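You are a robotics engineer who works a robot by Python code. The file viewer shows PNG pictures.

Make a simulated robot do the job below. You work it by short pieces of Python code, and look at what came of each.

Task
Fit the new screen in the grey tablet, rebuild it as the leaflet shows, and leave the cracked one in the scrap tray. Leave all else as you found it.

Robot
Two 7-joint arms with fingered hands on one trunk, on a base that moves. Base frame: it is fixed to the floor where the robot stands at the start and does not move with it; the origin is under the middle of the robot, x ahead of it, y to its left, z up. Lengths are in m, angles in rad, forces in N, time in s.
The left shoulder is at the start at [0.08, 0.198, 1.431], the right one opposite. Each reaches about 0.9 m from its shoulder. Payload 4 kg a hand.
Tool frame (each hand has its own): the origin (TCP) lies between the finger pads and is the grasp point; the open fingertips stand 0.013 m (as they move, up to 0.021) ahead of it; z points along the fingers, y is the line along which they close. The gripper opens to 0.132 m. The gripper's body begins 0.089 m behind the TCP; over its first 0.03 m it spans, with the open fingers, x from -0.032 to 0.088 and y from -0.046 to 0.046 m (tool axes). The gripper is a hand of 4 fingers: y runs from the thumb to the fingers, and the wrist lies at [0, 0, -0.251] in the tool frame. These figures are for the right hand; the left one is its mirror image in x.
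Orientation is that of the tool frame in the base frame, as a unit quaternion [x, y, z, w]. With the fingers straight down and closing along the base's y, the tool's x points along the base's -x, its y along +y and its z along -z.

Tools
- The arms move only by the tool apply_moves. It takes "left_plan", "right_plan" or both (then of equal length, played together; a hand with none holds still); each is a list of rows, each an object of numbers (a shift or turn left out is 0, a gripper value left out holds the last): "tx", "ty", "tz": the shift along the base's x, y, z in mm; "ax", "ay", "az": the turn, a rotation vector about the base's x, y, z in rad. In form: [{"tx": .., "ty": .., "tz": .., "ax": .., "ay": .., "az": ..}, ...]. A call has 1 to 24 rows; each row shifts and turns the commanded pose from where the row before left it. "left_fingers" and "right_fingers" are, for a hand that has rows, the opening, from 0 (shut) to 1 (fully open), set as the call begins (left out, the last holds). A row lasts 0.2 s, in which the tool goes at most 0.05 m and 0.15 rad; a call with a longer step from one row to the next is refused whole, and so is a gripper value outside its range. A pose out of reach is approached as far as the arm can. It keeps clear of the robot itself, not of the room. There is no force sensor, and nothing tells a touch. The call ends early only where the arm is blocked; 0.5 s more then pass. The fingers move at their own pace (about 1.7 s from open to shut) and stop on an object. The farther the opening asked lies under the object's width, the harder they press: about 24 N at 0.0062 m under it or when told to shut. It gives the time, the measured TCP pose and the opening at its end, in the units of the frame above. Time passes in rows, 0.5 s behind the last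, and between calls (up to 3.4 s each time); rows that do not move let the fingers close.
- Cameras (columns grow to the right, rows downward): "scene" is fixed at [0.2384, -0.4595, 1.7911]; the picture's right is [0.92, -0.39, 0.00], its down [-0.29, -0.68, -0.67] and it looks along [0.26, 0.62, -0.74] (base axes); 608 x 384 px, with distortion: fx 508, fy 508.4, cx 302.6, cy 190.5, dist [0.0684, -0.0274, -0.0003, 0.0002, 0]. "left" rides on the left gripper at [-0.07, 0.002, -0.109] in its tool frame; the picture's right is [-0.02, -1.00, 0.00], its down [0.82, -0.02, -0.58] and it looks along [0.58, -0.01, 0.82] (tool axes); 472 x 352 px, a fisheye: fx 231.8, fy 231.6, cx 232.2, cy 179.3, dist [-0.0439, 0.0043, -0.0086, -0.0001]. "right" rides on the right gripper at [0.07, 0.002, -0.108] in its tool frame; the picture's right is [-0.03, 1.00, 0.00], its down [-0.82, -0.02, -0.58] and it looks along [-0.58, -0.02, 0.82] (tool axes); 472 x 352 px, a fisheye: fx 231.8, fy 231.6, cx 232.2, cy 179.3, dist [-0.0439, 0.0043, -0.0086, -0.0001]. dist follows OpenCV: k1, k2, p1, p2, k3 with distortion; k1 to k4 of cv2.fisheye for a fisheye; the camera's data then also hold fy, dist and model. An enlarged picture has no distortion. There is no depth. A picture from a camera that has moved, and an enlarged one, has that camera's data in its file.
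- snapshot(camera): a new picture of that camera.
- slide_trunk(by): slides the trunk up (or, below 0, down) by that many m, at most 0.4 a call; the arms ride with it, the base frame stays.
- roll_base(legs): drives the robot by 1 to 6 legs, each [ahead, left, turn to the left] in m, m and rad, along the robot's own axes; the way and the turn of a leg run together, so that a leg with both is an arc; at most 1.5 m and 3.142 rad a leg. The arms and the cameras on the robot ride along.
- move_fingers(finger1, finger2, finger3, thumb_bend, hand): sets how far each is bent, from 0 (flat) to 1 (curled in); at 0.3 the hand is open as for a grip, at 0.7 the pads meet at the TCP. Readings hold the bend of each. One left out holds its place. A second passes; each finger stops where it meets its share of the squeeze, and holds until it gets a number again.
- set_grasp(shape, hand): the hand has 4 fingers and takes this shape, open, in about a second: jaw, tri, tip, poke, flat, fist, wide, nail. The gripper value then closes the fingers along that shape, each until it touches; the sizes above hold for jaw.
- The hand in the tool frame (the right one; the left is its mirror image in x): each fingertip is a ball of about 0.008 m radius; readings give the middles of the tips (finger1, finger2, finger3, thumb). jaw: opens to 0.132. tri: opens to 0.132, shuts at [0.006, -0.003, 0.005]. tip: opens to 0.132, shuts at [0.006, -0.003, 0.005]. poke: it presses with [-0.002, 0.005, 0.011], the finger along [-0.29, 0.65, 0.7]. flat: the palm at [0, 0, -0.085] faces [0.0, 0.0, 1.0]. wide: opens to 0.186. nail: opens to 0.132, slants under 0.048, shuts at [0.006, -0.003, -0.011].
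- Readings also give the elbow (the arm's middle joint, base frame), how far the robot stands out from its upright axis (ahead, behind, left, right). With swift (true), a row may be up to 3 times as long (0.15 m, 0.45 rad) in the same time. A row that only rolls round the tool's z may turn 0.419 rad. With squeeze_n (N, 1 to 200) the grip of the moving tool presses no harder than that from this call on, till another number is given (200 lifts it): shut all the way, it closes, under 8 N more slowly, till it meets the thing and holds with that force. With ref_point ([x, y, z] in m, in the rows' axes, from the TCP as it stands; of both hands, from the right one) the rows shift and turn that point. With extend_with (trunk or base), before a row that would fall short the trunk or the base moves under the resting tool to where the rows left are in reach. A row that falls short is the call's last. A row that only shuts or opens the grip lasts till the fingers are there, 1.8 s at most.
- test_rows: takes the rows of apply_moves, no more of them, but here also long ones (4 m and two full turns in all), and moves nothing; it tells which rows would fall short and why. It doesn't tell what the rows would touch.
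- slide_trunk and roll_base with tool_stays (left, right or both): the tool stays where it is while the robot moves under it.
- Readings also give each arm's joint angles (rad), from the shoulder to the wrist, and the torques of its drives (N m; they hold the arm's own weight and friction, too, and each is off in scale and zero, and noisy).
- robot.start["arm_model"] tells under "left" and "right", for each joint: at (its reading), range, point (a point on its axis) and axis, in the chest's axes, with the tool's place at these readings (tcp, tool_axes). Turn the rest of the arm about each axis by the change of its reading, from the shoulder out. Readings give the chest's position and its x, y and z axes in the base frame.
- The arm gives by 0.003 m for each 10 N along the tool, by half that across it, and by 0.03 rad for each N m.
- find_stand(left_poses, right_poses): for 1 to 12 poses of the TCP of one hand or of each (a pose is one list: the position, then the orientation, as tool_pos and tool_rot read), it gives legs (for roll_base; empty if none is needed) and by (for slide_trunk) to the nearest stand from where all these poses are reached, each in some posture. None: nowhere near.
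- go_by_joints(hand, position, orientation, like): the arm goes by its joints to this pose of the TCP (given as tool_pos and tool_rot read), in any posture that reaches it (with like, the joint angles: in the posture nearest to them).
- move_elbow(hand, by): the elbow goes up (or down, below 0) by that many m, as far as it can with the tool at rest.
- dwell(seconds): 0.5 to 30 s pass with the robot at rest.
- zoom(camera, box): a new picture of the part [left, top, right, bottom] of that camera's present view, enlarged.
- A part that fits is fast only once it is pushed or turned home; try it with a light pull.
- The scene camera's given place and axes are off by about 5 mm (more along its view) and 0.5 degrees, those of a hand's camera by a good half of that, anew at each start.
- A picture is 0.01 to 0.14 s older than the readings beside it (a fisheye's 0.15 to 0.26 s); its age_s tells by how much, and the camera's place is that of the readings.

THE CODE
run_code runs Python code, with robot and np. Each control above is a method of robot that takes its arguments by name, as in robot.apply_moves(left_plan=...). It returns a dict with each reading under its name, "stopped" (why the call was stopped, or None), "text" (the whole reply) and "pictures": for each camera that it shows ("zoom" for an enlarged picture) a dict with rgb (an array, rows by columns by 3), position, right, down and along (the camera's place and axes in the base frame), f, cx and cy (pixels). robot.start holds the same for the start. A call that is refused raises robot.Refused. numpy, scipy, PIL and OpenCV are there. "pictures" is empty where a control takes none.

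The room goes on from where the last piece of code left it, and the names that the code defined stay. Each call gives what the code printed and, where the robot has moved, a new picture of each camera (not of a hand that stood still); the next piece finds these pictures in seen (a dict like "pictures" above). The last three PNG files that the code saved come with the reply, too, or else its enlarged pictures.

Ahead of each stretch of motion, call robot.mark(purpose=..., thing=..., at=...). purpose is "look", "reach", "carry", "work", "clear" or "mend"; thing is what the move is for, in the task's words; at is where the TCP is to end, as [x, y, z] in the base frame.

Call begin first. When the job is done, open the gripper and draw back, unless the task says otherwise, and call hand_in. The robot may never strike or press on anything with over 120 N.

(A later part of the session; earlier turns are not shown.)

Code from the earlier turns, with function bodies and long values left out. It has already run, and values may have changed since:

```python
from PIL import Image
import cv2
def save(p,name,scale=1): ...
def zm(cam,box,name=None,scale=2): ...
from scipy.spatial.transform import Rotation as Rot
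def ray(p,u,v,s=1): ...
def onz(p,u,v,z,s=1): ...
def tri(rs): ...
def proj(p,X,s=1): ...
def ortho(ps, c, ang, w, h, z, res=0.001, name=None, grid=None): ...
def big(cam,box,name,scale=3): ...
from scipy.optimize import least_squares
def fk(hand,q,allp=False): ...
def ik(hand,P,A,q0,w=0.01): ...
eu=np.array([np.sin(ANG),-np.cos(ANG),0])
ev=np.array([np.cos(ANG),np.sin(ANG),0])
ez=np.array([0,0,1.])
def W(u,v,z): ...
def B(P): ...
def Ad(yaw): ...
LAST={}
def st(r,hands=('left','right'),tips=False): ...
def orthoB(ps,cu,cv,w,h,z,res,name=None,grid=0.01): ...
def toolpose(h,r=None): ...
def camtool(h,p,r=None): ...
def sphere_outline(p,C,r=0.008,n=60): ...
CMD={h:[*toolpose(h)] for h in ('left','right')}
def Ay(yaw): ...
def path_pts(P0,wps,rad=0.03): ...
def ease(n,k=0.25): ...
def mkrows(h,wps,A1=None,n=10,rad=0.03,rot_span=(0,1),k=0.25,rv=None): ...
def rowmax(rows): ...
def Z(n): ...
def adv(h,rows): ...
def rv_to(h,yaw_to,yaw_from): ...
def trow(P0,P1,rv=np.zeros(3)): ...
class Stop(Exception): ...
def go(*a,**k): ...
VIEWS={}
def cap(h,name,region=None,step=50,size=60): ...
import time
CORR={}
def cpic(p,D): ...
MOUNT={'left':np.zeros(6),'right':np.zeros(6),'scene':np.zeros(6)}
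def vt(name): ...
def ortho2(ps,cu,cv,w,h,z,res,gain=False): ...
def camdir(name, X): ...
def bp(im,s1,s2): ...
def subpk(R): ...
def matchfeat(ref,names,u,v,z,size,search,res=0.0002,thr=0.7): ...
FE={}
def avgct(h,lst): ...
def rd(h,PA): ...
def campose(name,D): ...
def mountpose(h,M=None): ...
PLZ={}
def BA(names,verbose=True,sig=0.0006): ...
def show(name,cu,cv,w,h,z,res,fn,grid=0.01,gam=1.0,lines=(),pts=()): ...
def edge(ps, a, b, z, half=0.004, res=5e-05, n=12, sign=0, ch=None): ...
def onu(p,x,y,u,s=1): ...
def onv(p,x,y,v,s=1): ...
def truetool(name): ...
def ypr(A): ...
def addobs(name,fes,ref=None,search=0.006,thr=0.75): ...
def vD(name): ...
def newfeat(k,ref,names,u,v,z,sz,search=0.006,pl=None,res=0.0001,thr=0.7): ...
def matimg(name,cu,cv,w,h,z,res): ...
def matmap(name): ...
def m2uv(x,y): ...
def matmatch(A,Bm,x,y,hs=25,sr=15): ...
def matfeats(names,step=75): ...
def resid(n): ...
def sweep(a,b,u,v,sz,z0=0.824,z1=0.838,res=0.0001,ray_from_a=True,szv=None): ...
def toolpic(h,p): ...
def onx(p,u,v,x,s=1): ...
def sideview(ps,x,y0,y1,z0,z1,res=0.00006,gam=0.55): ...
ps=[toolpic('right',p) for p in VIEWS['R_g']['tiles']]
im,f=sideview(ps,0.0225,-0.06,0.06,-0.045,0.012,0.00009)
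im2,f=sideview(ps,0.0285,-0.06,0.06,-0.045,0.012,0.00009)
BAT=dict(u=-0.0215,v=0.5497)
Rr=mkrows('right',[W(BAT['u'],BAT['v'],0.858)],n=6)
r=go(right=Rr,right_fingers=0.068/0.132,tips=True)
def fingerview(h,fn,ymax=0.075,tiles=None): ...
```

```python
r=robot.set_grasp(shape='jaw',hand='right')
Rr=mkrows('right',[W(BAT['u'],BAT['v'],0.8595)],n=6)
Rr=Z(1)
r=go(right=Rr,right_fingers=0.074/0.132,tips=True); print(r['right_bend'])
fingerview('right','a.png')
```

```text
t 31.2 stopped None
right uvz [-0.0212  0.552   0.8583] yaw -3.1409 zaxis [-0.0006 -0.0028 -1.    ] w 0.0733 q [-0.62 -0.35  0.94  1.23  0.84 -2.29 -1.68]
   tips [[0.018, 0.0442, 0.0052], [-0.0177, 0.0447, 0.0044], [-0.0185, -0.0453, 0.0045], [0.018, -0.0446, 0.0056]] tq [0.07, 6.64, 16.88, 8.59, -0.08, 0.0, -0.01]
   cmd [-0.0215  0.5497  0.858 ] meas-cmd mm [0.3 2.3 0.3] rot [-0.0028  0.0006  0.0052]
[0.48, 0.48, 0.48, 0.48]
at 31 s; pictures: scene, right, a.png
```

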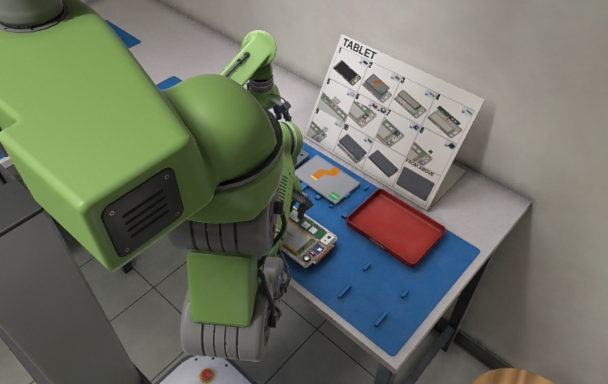

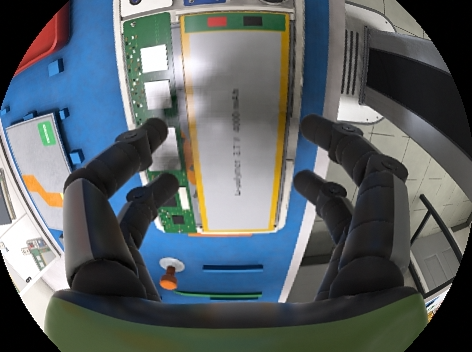

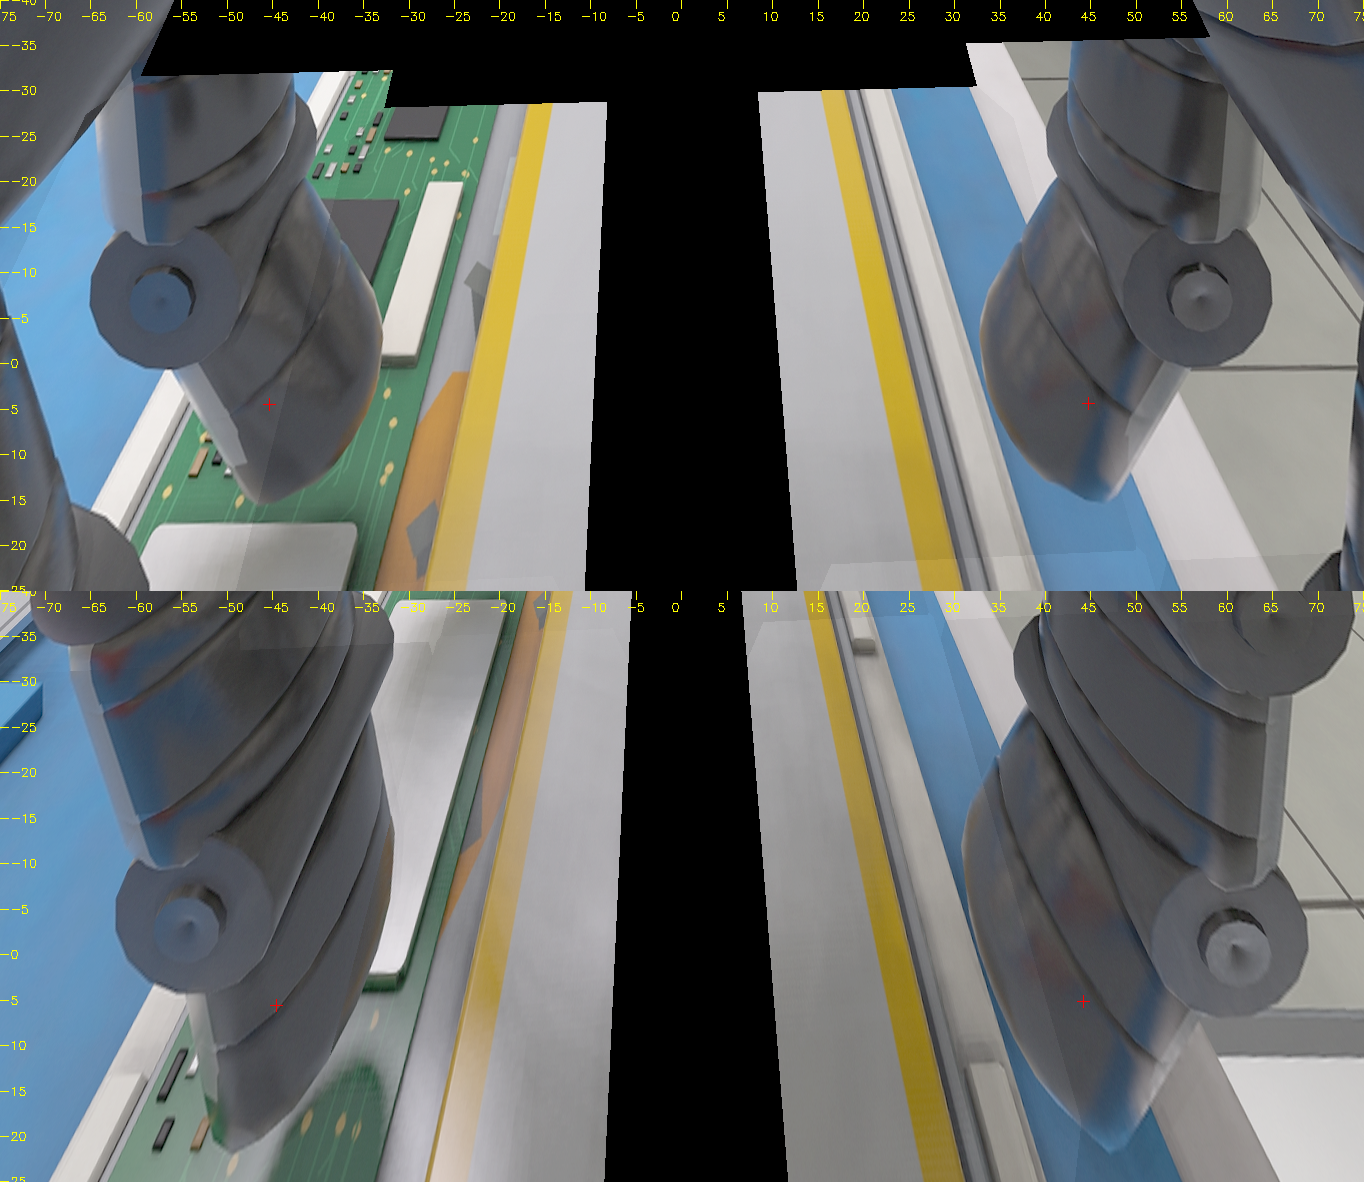

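```python
r=robot.set_grasp(shape='nail',hand='left')
BRD=dict(u=-0.019,v=0.601)
L=mkrows('left',[W(-0.16,0.66,0.895),W(BRD['u'],BRD['v'],0.885),W(BRD['u'],BRD['v'],0.848)],n=16,rad=0.04)
Rr=mkrows('right',[W(0.01,0.565,0.885),W(0.19,0.595,0.875)],n=11,rad=0.04)+Z(5)
print(rowmax(L),rowmax(Rr)); t=robot.test_rows(left_plan=L,right_plan=Rr)['text'];print(t)
if 'every row' in t:
    robot.mark(purpose='reach',thing='main board of the tablet',at=list(W(BRD['u'],BRD['v'],0.83)))
    r=go(L,Rr,left_fingers=0.030/0.132,tips=True); print(r['left_bend'])
    fingerview('left','a.png',0.06)
    p=zm('right',[195,235,275,300]);Image.fromarray((255*(p['rgb']/255.)**0.7).astype(np.uint8)).resize((1416,1416),Image.LANCZOS).save('b.png')
```

```text
(np.float64(23.27726063950177), np.float64(0.0)) (np.float64(25.32410185353025), np.float64(0.0))
every row is in reach
left fingertips at the last pose, as now bent (base frame): [[0.612, 0.285, 0.842], [0.597, 0.318, 0.842], [0.463, 0.256, 0.842], [0.478, 0.223, 0.841]]
right fingertips at the last pose, as now bent (base frame): [[0.587, 0.043, 0.871], [0.572, 0.076, 0.87], [0.654, 0.113, 0.87], [0.668, 0.08, 0.87]]
t 36.5 stopped None
left uvz [-0.0187  0.6008  0.8489] yaw -0.002 zaxis [ 0.  0. -1.] w 0.0303 q [-0.48 -0.19  0.79  1.22  0.83 -2.29  1.3 ]
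   tips [[-0.0179, 0.0234, -0.0102], [0.0191, 0.0213, -0.0112], [0.0181, -0.0224, -0.0098], [-0.0179, -0.0231, -0.0107]] tq [0.0, 9.54, 10.89, 6.74, -0.01, -0.21, 0.03]
right uvz [0.1897 0.5944 0.8751] yaw -3.1409 zaxis [-0.0028  0.0006 -1.    ] w 0.074 q [-0.01 -0.44  0.96  1.37  0.93 -2.43 -2.19]
   tips [[0.018, 0.0442, 0.0052], [-0.0177, 0.0447, 0.0044], [-0.0185, -0.0453, 0.0045], [0.018, -0.0446, 0.0056]] tq [-0.25, 6.03, 16.37, 7.91, -0.19, 0.11, -0.05]
   cmd [-0.019  0.601  0.848] meas-cmd mm [ 0.3 -0.2  0.9] rot [-0.      0.      0.0025]
   cmd [0.19  0.595 0.875] meas-cmd mm [-0.3 -0.6  0.1] rot [0.0006 0.0028 0.0052]
[0.66, 0.66, 0.66, 0.5]
at 36 s; pictures: scene, right, left, a.png, b.png
```

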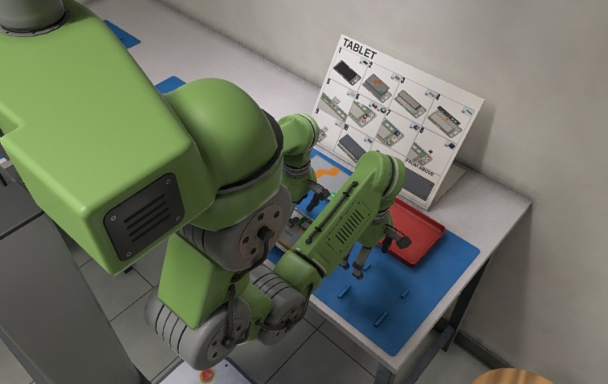

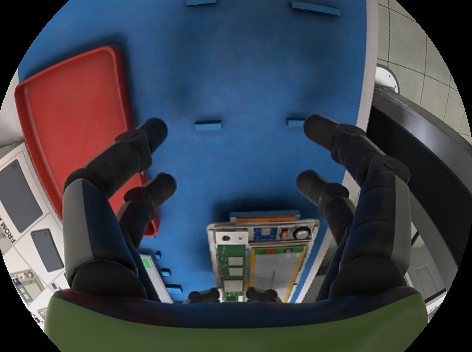

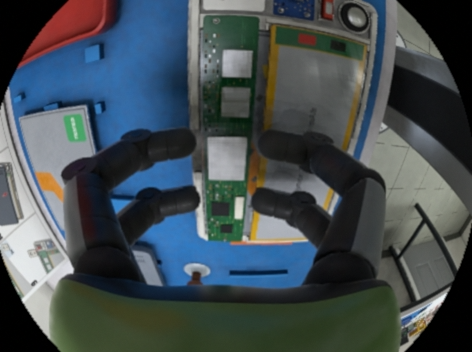

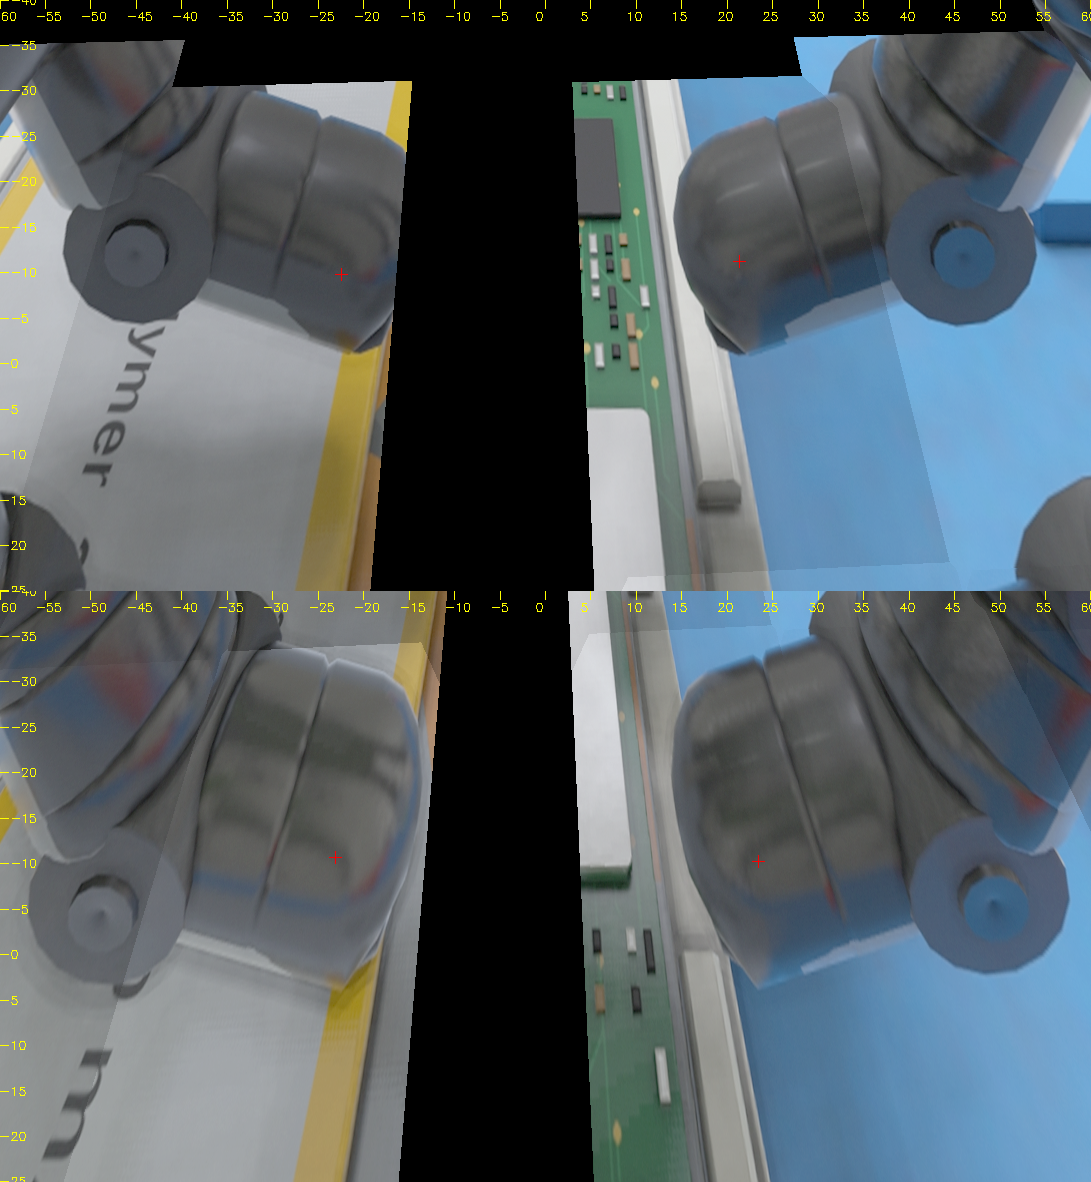

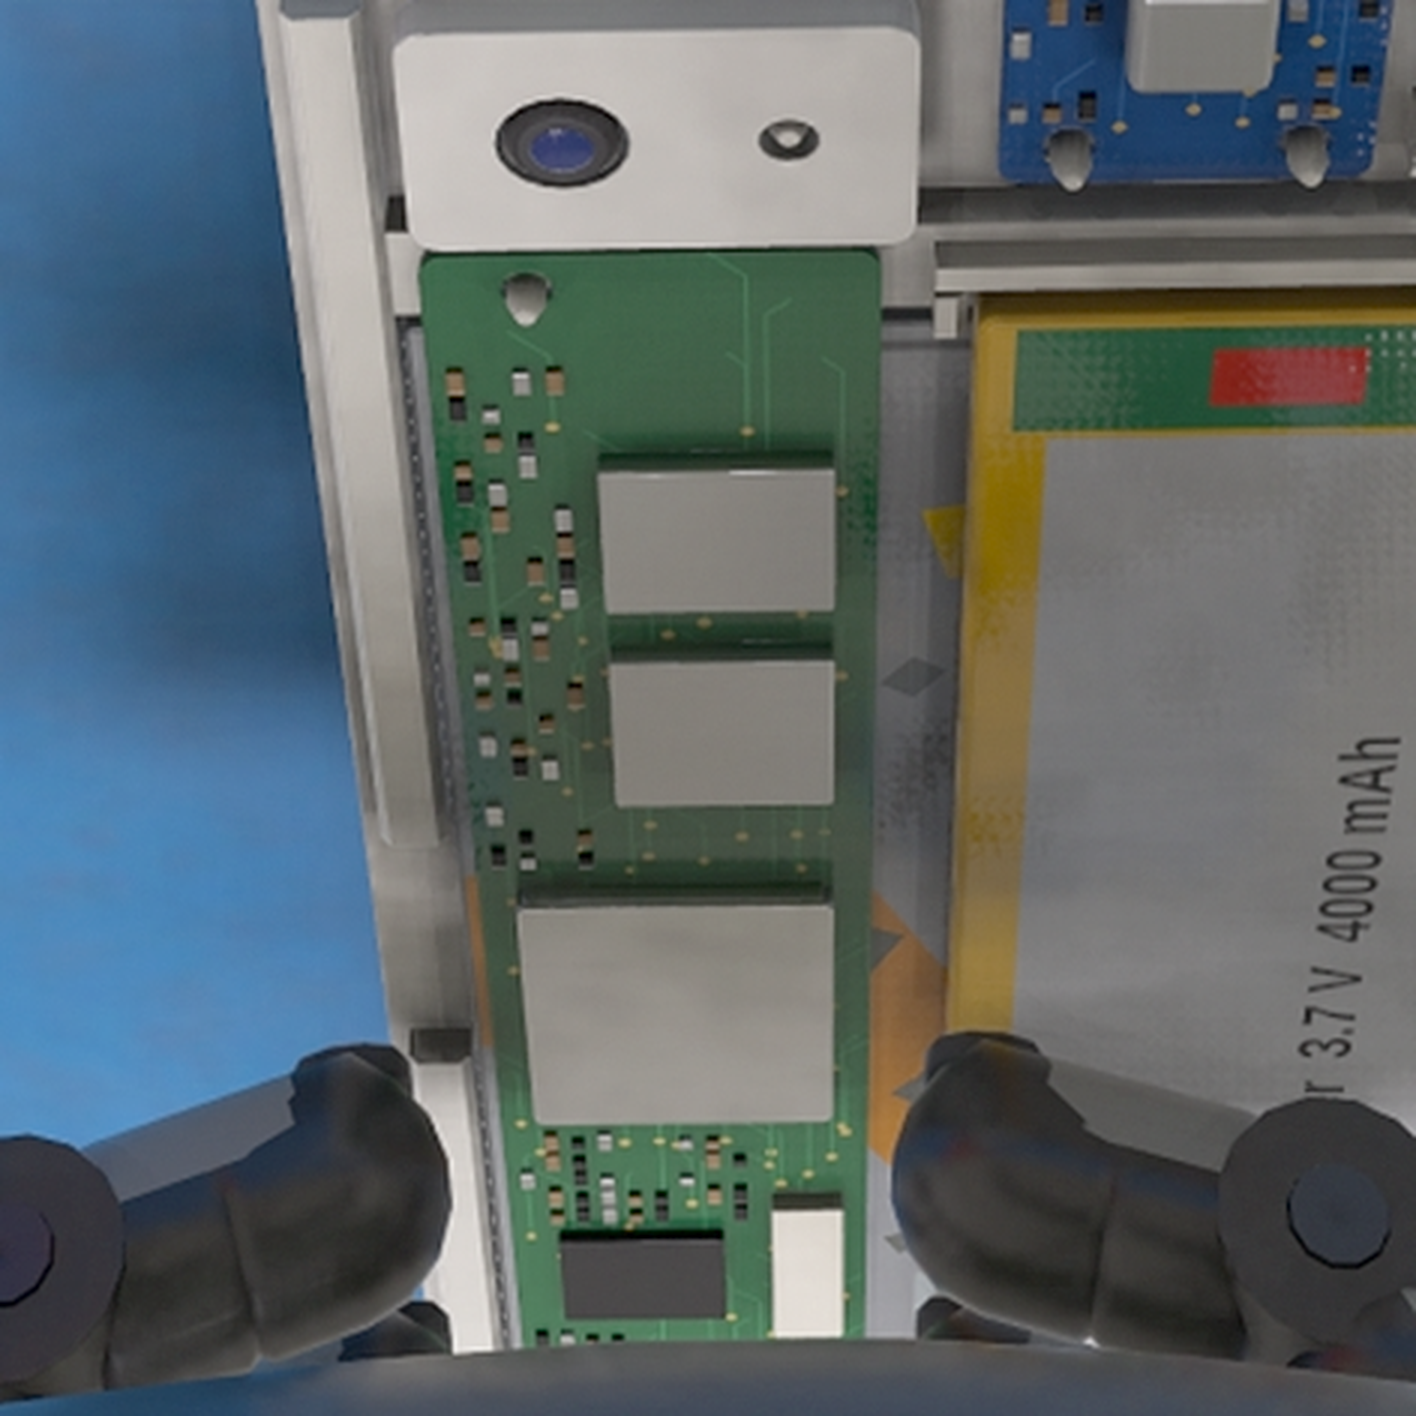

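```python
MM0={n:matmap(n) for n in ('S0','R_f','R_d','L_a','R_a')}
def localize(name,extra=(),verbose=True,iters=2,step=40):
    h=VIEWS[name]['h']; CORR.setdefault(name,np.zeros(6))
    for it in range(iters):
        Mv=matmap(name); Xs=[];ds=[]
        H,Wd=Mv[0].shape
        for y in range(41,H-41,step):
            for x in range(41,Wd-41,step):
                if Mv[1][y-25:y+26,x-25:x+26].mean()<0.8: continue
                for rf in MM0:
                    r=matmatch(MM0[rf],Mv,x,y)
                    if r and r[0]>0.68:
                        Xs.append(W(*m2uv(x,y),PLZ['mat'])); ds.append(camdir(name,W(*m2uv(r[1],r[2]),PLZ['mat']))); break
        nm=len(Xs)
        for k in extra:
            f=FE[k]; rf=f['ref']; u,v,z=B(f['X']); o,R=campose(rf,vD(rf)); d=R@f['obs'][rf]; X=o+d*(z-o[2])/d[2]; u,v,_=B(X)
            ob,i=matchfeat(rf,[name],u,v,z,f['sz'],0.004,res=0.0001,thr=0.75)
            if name in ob: Xs+= [X]*2; ds+=[ob[name]]*2
        Xs=np.array(Xs);ds=np.array(ds)
        def f(c):
            o,R=campose(name,MOUNT[h]+c); d=(Xs-o)@R; d/=np.linalg.norm(d,axis=1,keepdims=True)
            return np.r_[((d-ds)/0.0006).ravel(),c[:3]/0.0015,c[3:]/0.001]
        s=least_squares(f,CORR[name],x_scale=0.001,loss='soft_l1'); CORR[name]=s.x
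    o,R=campose(name,vD(name)); e=np.linalg.norm(np.cross(Xs-o,ds@R.T),axis=1)*1000
    P,A=truetool(name)
    if verbose: print(name,'n',nm,len(Xs),'res med/max',np.round(np.median(e),2),np.round(e.max(),2),'corr',np.round(s.x*1000,1),'\n   tool',B(P),ypr(A))
    return P,A
cap('right','R_h',(170,20,330,300),step=50,size=60)
t0=time.time(); localize('R_h',extra=['bred','bblk'],iters=1); print(time.time()-t0)
cap('left','L_f',(20,0,380,280),step=65,size=75)
localize('L_f',extra=['bred','bblk','lab'],iters=1)
def vertview(ps,u,v0,v1,z0,z1,res=0.00006,gam=0.6):
    vs=np.arange(v0,v1,res);zs=np.arange(z1,z0,-res); V,Zz=np.meshgrid(vs,zs); P=(u*eu+V[...,None]*ev+Zz[...,None]*ez).reshape(-1,3)
    out=np.zeros(V.shape+(3,),np.uint8);best=np.full(V.shape,-1e9)
    for p in ps:
        hh,ww=p['rgb'].shape[:2]; uv=proj(p,P).reshape(V.shape+(2,)).astype(np.float32)
        sc=np.minimum(np.minimum(uv[...,0],ww-1-uv[...,0]),np.minimum(uv[...,1],hh-1-uv[...,1])); m=(sc>=1)&(sc>best)
        im=cv2.remap(p['rgb'],uv[...,0],uv[...,1],cv2.INTER_CUBIC); out[m]=im[m];best[m]=sc[m]
    out=(255*(out/255.)**gam).astype(np.uint8).copy()
    for k in range(int(np.ceil(v0*200)),int(v1*200)+1):
        X=int((k/200-v0)/res); cv2.line(out,(X,0),(X,8),(255,255,0)); cv2.putText(out,str(k*5),(X-10,20),0,0.4,(255,255,0))
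    for k in range(int(np.ceil(z0*200)),int(z1*200)+1):
        X=int((z1-k/200)/res); cv2.line(out,(0,X),(8,X),(255,255,0)); cv2.putText(out,str(k*5),(10,X+4),0,0.4,(255,255,0))
    return out,(lambda v,z:(int((v-v0)/res),int((z1-z)/res)))
ps=[cpic(zm('right',b),vD('R_h')) for b in ([185,270,235,310],[230,270,280,310])]
P,A=truetool('L_f'); ims=[]
for du in (0.0,0.004):
    im,f=vertview(ps,B(P)[0]+0.018+du,0.555,0.647,0.838,0.872,0.00007)
    for i in (0,3):
        c=B(P+A@np.array(LAST['left_fingertips'][i])); cv2.circle(im,f(c[1],c[2]),int(0.008/0.00007),(255,0,0),1); print(c)
    ims.append(im)
Image.fromarray(np.vstack(ims)).save('a.png')
```

```text
R_h n 111 113 res med/max 0.09 0.44 corr [ 1.1  0.8 -0.4  0.5  0.8  1.5] 
   tool [0.1903 0.5944 0.8759] [-3.1403 -0.0003 -0.0005]
6.553342819213867
L_f n 95 101 res med/max 0.09 0.49 corr [-0.2  1.6  0.8 -0.8  0.5  0.5] 
   tool [-0.0186  0.6007  0.8482] [ 0.001  -0.0006 -0.002 ]
[-0.0007  0.6242  0.8584]
[-0.0006  0.5777  0.8589]
[-0.0007  0.6242  0.8584]
[-0.0006  0.5777  0.8589]
at 36 s; pictures: a.png
```

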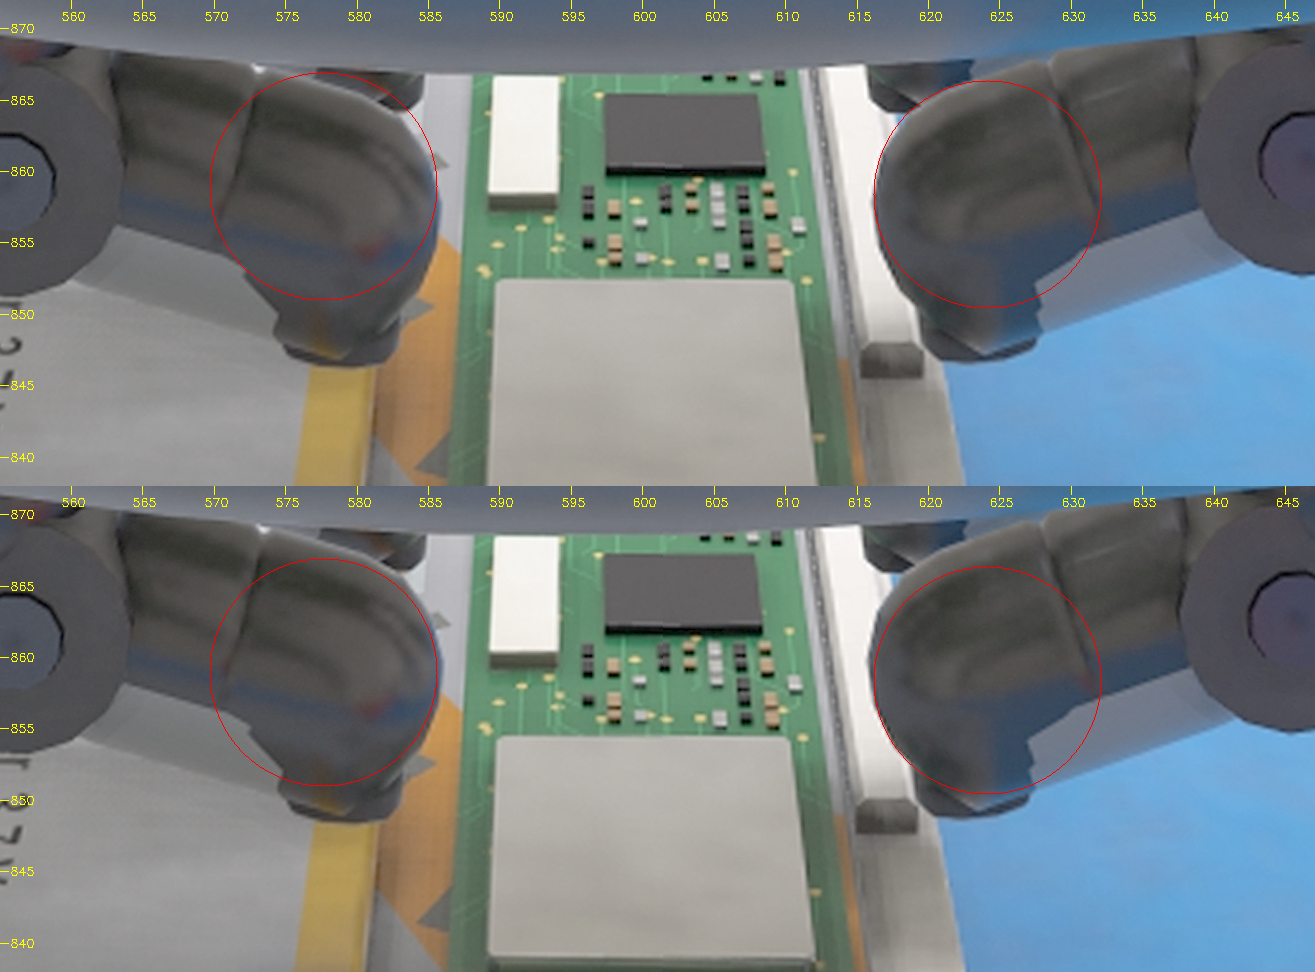

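```python
P,A=truetool('L_f'); CMD['left']=[P,A]
P,A=truetool('R_h'); CMD['right']=[P,A]
ps=vt('R_f'); z=0.8334
eb=[edge(ps,(-0.095,0.5197),(0.045,0.5197),z,half=0.0015,ch=[1,0.5,-1]),edge(ps,(-0.095,0.580),(0.045,0.580),z,half=0.0015,ch=[-1,-0.5,1])]
print([np.polyfit(e[:,0],e[:,1],1) for e in eb])
print(np.median(edge(ps,(-0.1032,0.525),(-0.1032,0.575),z,half=0.0015,ch=[0,0,1])[:,0]),np.median(edge(ps,(0.0612,0.525),(0.0612,0.575),z,half=0.0015,ch=[1,0.5,-1])[:,0]))
BAT=dict(u=-0.019,v=0.5498)
robot.mark(purpose='reach',thing='battery of the tablet',at=list(W(BAT['u'],BAT['v'],0.832)))
L=mkrows('left',[W(BAT['u'],BAT['v'],0.846)],Ay(-0.003),n=7)
r=go(L,left_fingers=0.054/0.132,tips=True); print(r['left_bend'])
def sidecheck(fn,u,v0=0.5,v1=0.6,z0=0.82,z1=0.862,boxes=([215,255,275,305],[260,255,320,305]),ref='R_h',extra=None):
    ps=[cpic(zm('right',b),vD(ref)) for b in boxes]
    im,f=vertview(ps,u,v0,v1,z0,z1,0.00007)
    P,A=toolpose('left')
    for i in (0,3):
        c=B(P+A@np.array(LAST['left_fingertips'][i])); cv2.circle(im,f(c[1],c[2]),int(0.008/0.00007),(255,0,0),1)
    Image.fromarray(im).save(fn); return im,f
sidecheck('a.png',BAT['u']+0.018);
```

```text
[array([-0.0031,  0.5202]), array([-0.0022,  0.5799])]
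-0.10305 0.0616
t 38.2 stopped None
left uvz [-0.0203  0.5487  0.8445] yaw -0.0092 zaxis [-0.0011  0.0017 -1.    ] w 0.0533 q [-0.54 -0.38  0.85  1.35  0.84 -2.3   1.36]
   tips [[-0.0185, 0.0337, -0.0066], [0.0177, 0.0345, -0.0065], [0.0183, -0.0351, -0.006], [-0.018, -0.0343, -0.0067]] tq [0.06, 7.93, 10.38, 6.91, 0.03, -0.15, 0.04]
   cmd [-0.019   0.5498  0.846 ] meas-cmd mm [-1.3 -1.1 -1.5] rot [ 0.0017  0.0011 -0.0062]
[0.56, 0.56, 0.56, 0.4]
at 38 s; pictures: scene, left, a.png
```

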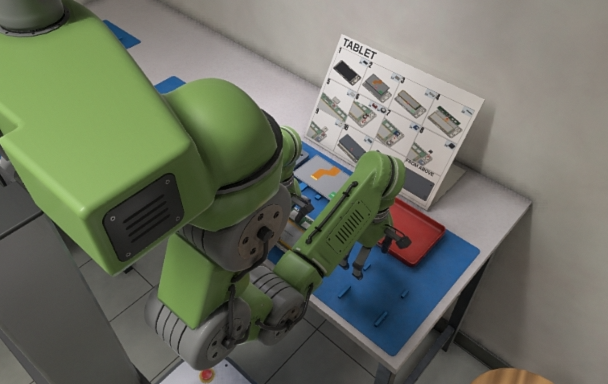

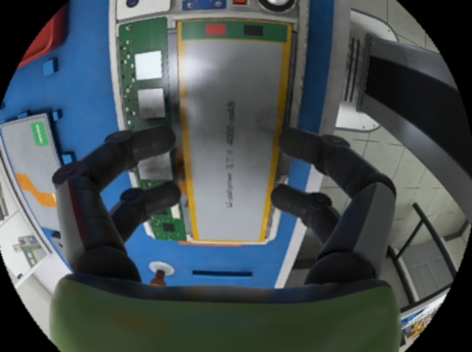

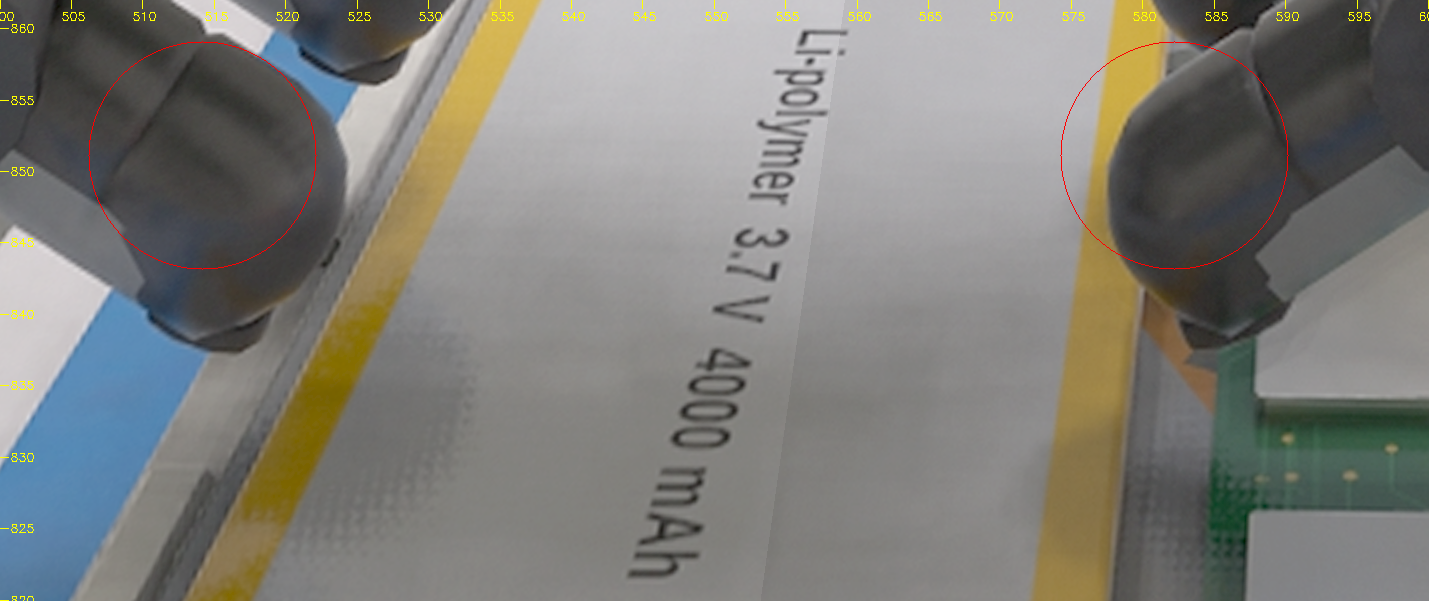

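```python
def loc(h,name,extra=(),region=None):
    cap(h,name,region or (20,0,380,280),step=65,size=75)
    P,A=localize(name,extra=extra,iters=1)
    print('   true-cmd mm',np.round(B(P-CMD[h][0])*1000,2),'rot',B(Rot.from_matrix(A@CMD[h][1].T).as_rotvec()))
    return P,A
P,A=loc('left','L_g',['bred','bblk','lab'])
```

```text
L_g n 81 85 res med/max 0.1 0.52 corr [-0.1 -0.2 -1.4 -3.4  0.7 -0.2] 
   tool [-0.0199  0.552   0.8454] [-0.0068 -0.0013  0.0024]
   true-cmd mm [-0.86  2.18 -0.56] rot [ 0.0024  0.0013 -0.0038]
at 38 s; pictures: 547_zoom.png, 548_zoom.png, 549_zoom.png
```

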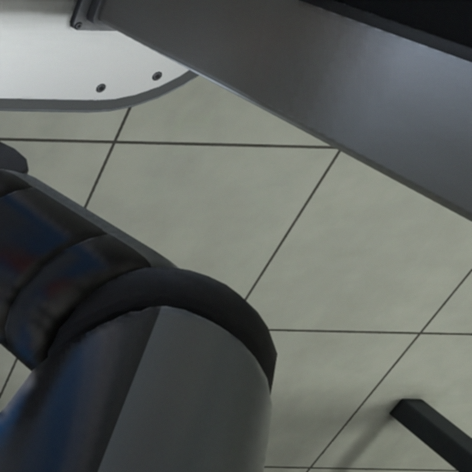

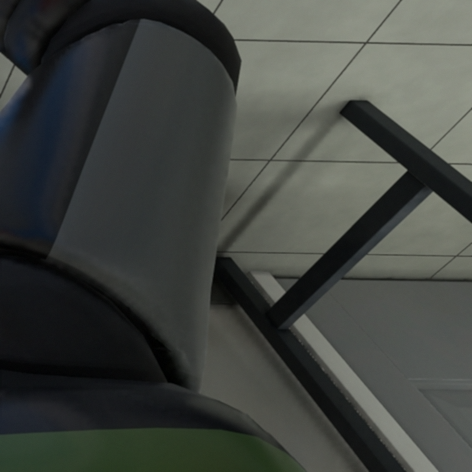

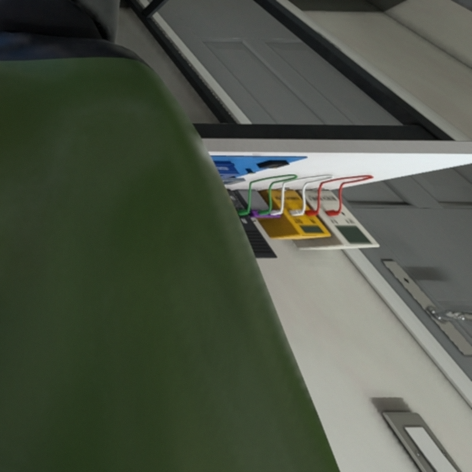

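```python
print([p['age_s'] for p in VIEWS['L_g']['tiles']][:3])
r=robot.dwell(seconds=0.5); st(r,['left'],True)
P,A=loc('left','L_h',['bred','bblk','lab'],region=(20,0,310,280))
sidecheck('a.png',B(P)[0]+0.018);
```

```text
[0.212, 0.212, 0.212]
t 38.7 stopped None
left uvz [-0.0203  0.5491  0.8446] yaw -0.0092 zaxis [-0.0017 -0.0011 -1.    ] w 0.0533 q [-0.54 -0.38  0.85  1.35  0.84 -2.3   1.36]
   tips [[-0.0185, 0.0337, -0.0066], [0.0177, 0.0345, -0.0065], [0.0183, -0.0351, -0.006], [-0.018, -0.0343, -0.0067]] tq [0.0, 7.69, 10.43, 6.76, 0.0, -0.23, 0.07]
L_h n 78 84 res med/max 0.1 0.52 corr [-0.6  0.9 -0.3 -0.4  0.9  1. ] 
   tool [-0.0207  0.5492  0.8448] [-0.0069 -0.0016 -0.    ]
   true-cmd mm [-1.66 -0.58 -1.23] rot [-0.      0.0016 -0.0039]
at 39 s; pictures: scene, a.png
```

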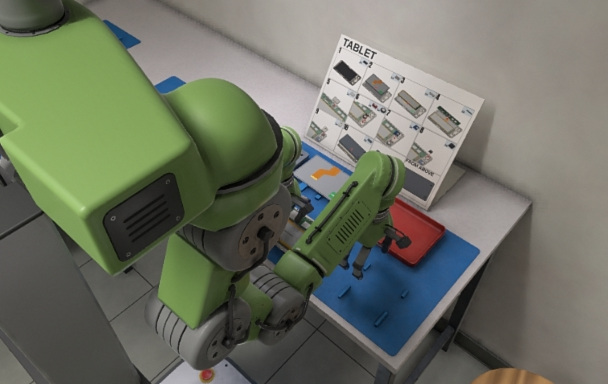

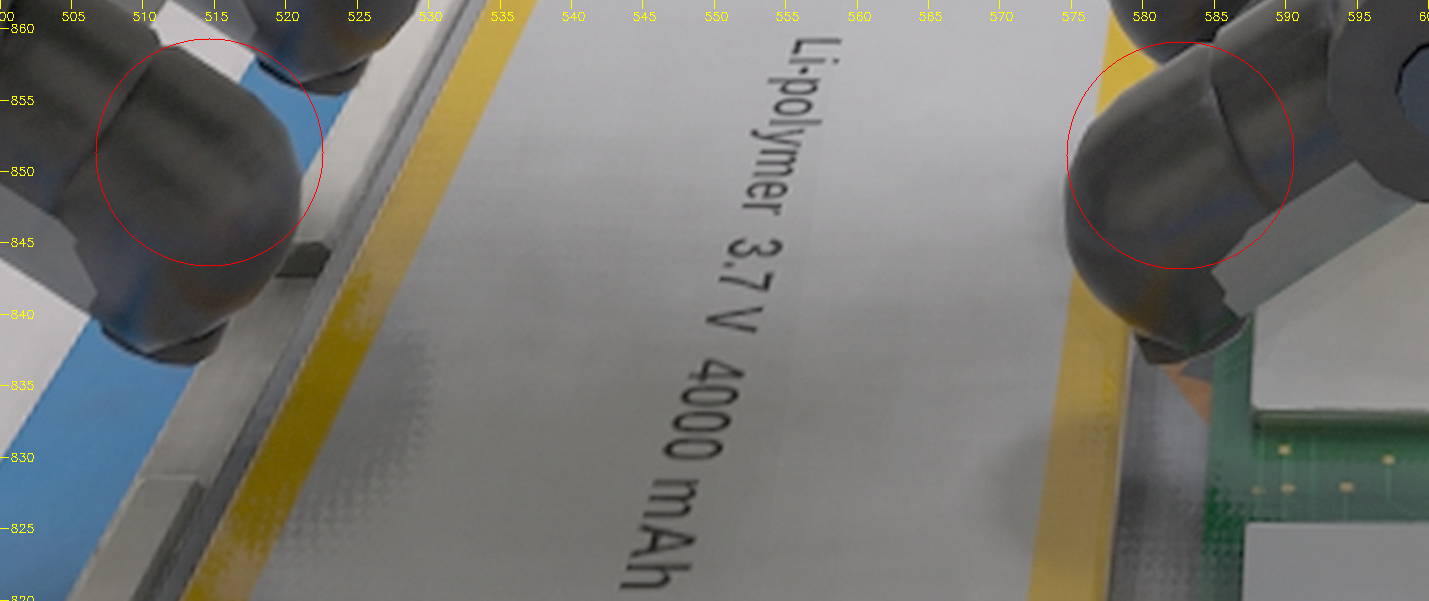

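```python
CMD['left']=[P,A]
L=mkrows('left',[W(-0.019,0.5500,0.839),W(-0.019,0.5500,0.8320)],Ay(-0.003),n=6,rad=0.003,rot_span=(0,0.5))+Z(2)
r=go(L,tips=True); print(r['left_bend'])
P,A=loc('left','L_i',['bred','bblk','lab'],region=(20,0,310,280))
cap('right','R_i',(170,20,330,300),step=60,size=70); localize('R_i',extra=['bred','bblk'],iters=1)
sidecheck('a.png',B(P)[0]+0.018,ref='R_i',z0=0.815,z1=0.855);
p=zm('left',[130,100,330,230]);Image.fromarray((255*(p['rgb']/255.)**0.7).astype(np.uint8)).resize((1180,1180),Image.LANCZOS).save('b.png')
```

```text
t 40.6 stopped None
left uvz [-0.0182  0.551   0.8349] yaw -0.0092 zaxis [ 0.0057  0.006  -1.    ] w 0.0534 q [-0.54 -0.36  0.82  1.34  0.81 -2.24  1.33]
   tips [[-0.0185, 0.0337, -0.0066], [0.0176, 0.0344, -0.0068], [0.0183, -0.0351, -0.006], [-0.0183, -0.0353, -0.007]] tq [-0.28, 5.92, 8.63, 5.57, -0.21, -0.05, 0.06]
   cmd [-0.019  0.55   0.832] meas-cmd mm [0.8 1.  2.9] rot [ 0.006  -0.0057 -0.0062]
[0.56, 0.56, 0.56, 0.4]
L_i n 54 60 res med/max 0.09 0.3 corr [ 1.1  0.4 -0.2  0.4  0.3  1.9] 
   tool [-0.0182  0.5508  0.834 ] [-0.0072  0.0063  0.0035]
   true-cmd mm [0.85 0.82 1.97] rot [ 0.0036 -0.0063 -0.0042]
R_i n 128 132 res med/max 0.1 0.89 corr [-1.  -0.1 -0.1 -0.5  2.4  1.3] 
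   tool [0.1898 0.5944 0.8752] [-3.1403 -0.0006 -0.0017]
at 41 s; pictures: scene, left, a.png, b.png
```

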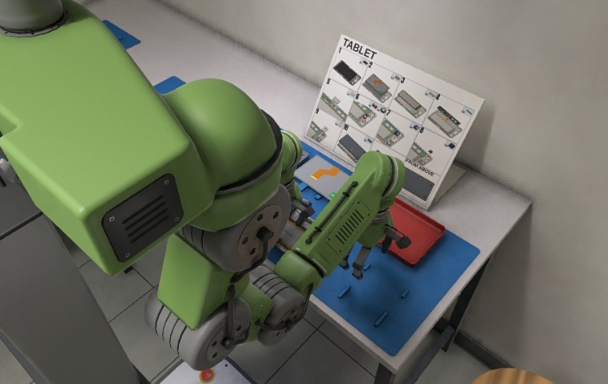

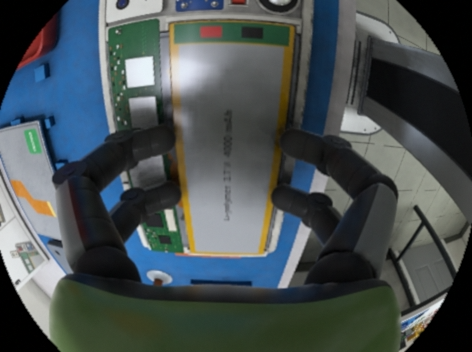

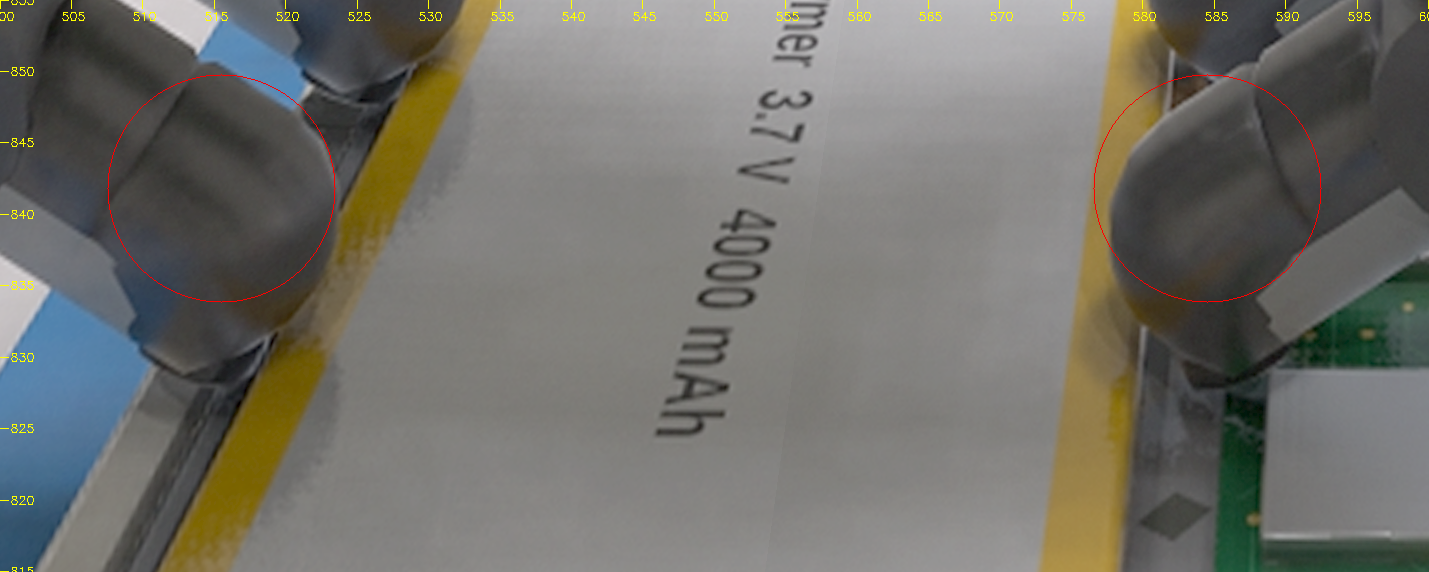

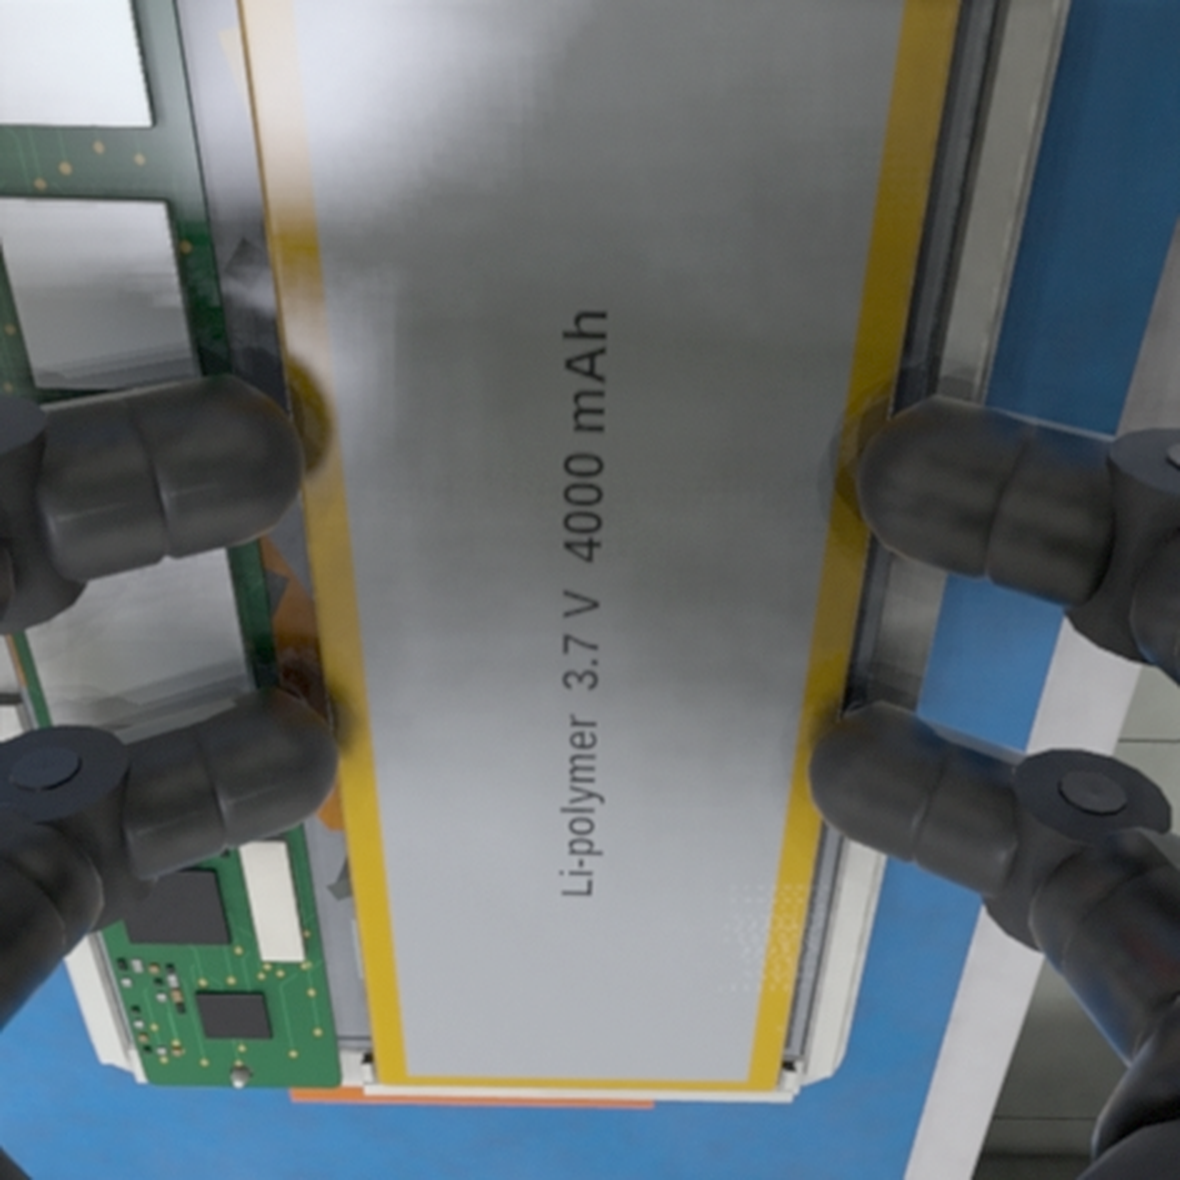

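```python
r=go([dict(tz=-1.8)],tips=True)
r=go(Z(1),left_fingers=0.0,squeeze_n=16,tips=True); print(r['left_bend'])
r=robot.dwell(seconds=0.5); st(r,['left'],True)
sidecheck('a.png',-0.0005,ref='R_i',z0=0.815,z1=0.855);
p=zm('right',[200,215,330,300]);save(p,'b.png',3)
```

```text
t 41.0 stopped None
left uvz [-0.0181  0.5511  0.8349] yaw -0.0092 zaxis [ 0.0057  0.006  -1.    ] w 0.0536 q [-0.54 -0.36  0.82  1.34  0.8  -2.24  1.33]
   tips [[-0.0185, 0.0337, -0.0066], [0.0176, 0.0344, -0.0068], [0.0183, -0.0351, -0.006], [-0.0183, -0.0353, -0.007]] tq [0.6, 6.31, 7.71, 4.27, -0.28, 0.19, 0.01]
   cmd [-0.019   0.55    0.8302] meas-cmd mm [0.9 1.1 4.7] rot [ 0.006  -0.0057 -0.0062]
t 41.7 stopped None
left uvz [-0.0189  0.5519  0.8349] yaw -0.0109 zaxis [ 0.0051  0.0032 -1.    ] w 0.0512 q [-0.54 -0.36  0.82  1.34  0.81 -2.24  1.33]
   tips [[-0.018, 0.0327, -0.009], [0.0186, 0.0332, -0.0093], [0.0178, -0.0344, -0.0085], [-0.018, -0.035, -0.0081]] tq [0.08, 5.42, 7.83, 5.15, -0.25, 0.1, 0.0]
   cmd [-0.019   0.55    0.8302] meas-cmd mm [0.1 1.9 4.7] rot [ 0.0032 -0.0051 -0.0079]
[0.58, 0.58, 0.57, 0.4]
t 42.2 stopped None
left uvz [-0.0188  0.5518  0.8353] yaw -0.0092 zaxis [ 0.0061  0.0015 -1.    ] w 0.0512 q [-0.54 -0.36  0.82  1.34  0.81 -2.24  1.33]
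   tips [[-0.018, 0.0327, -0.009], [0.0186, 0.0332, -0.0093], [0.018, -0.0341, -0.0075], [-0.0181, -0.0343, -0.007]] tq [0.41, 5.33, 7.8, 4.34, -0.17, -0.08, 0.04]
at 42 s; pictures: scene, a.png, b.png
```

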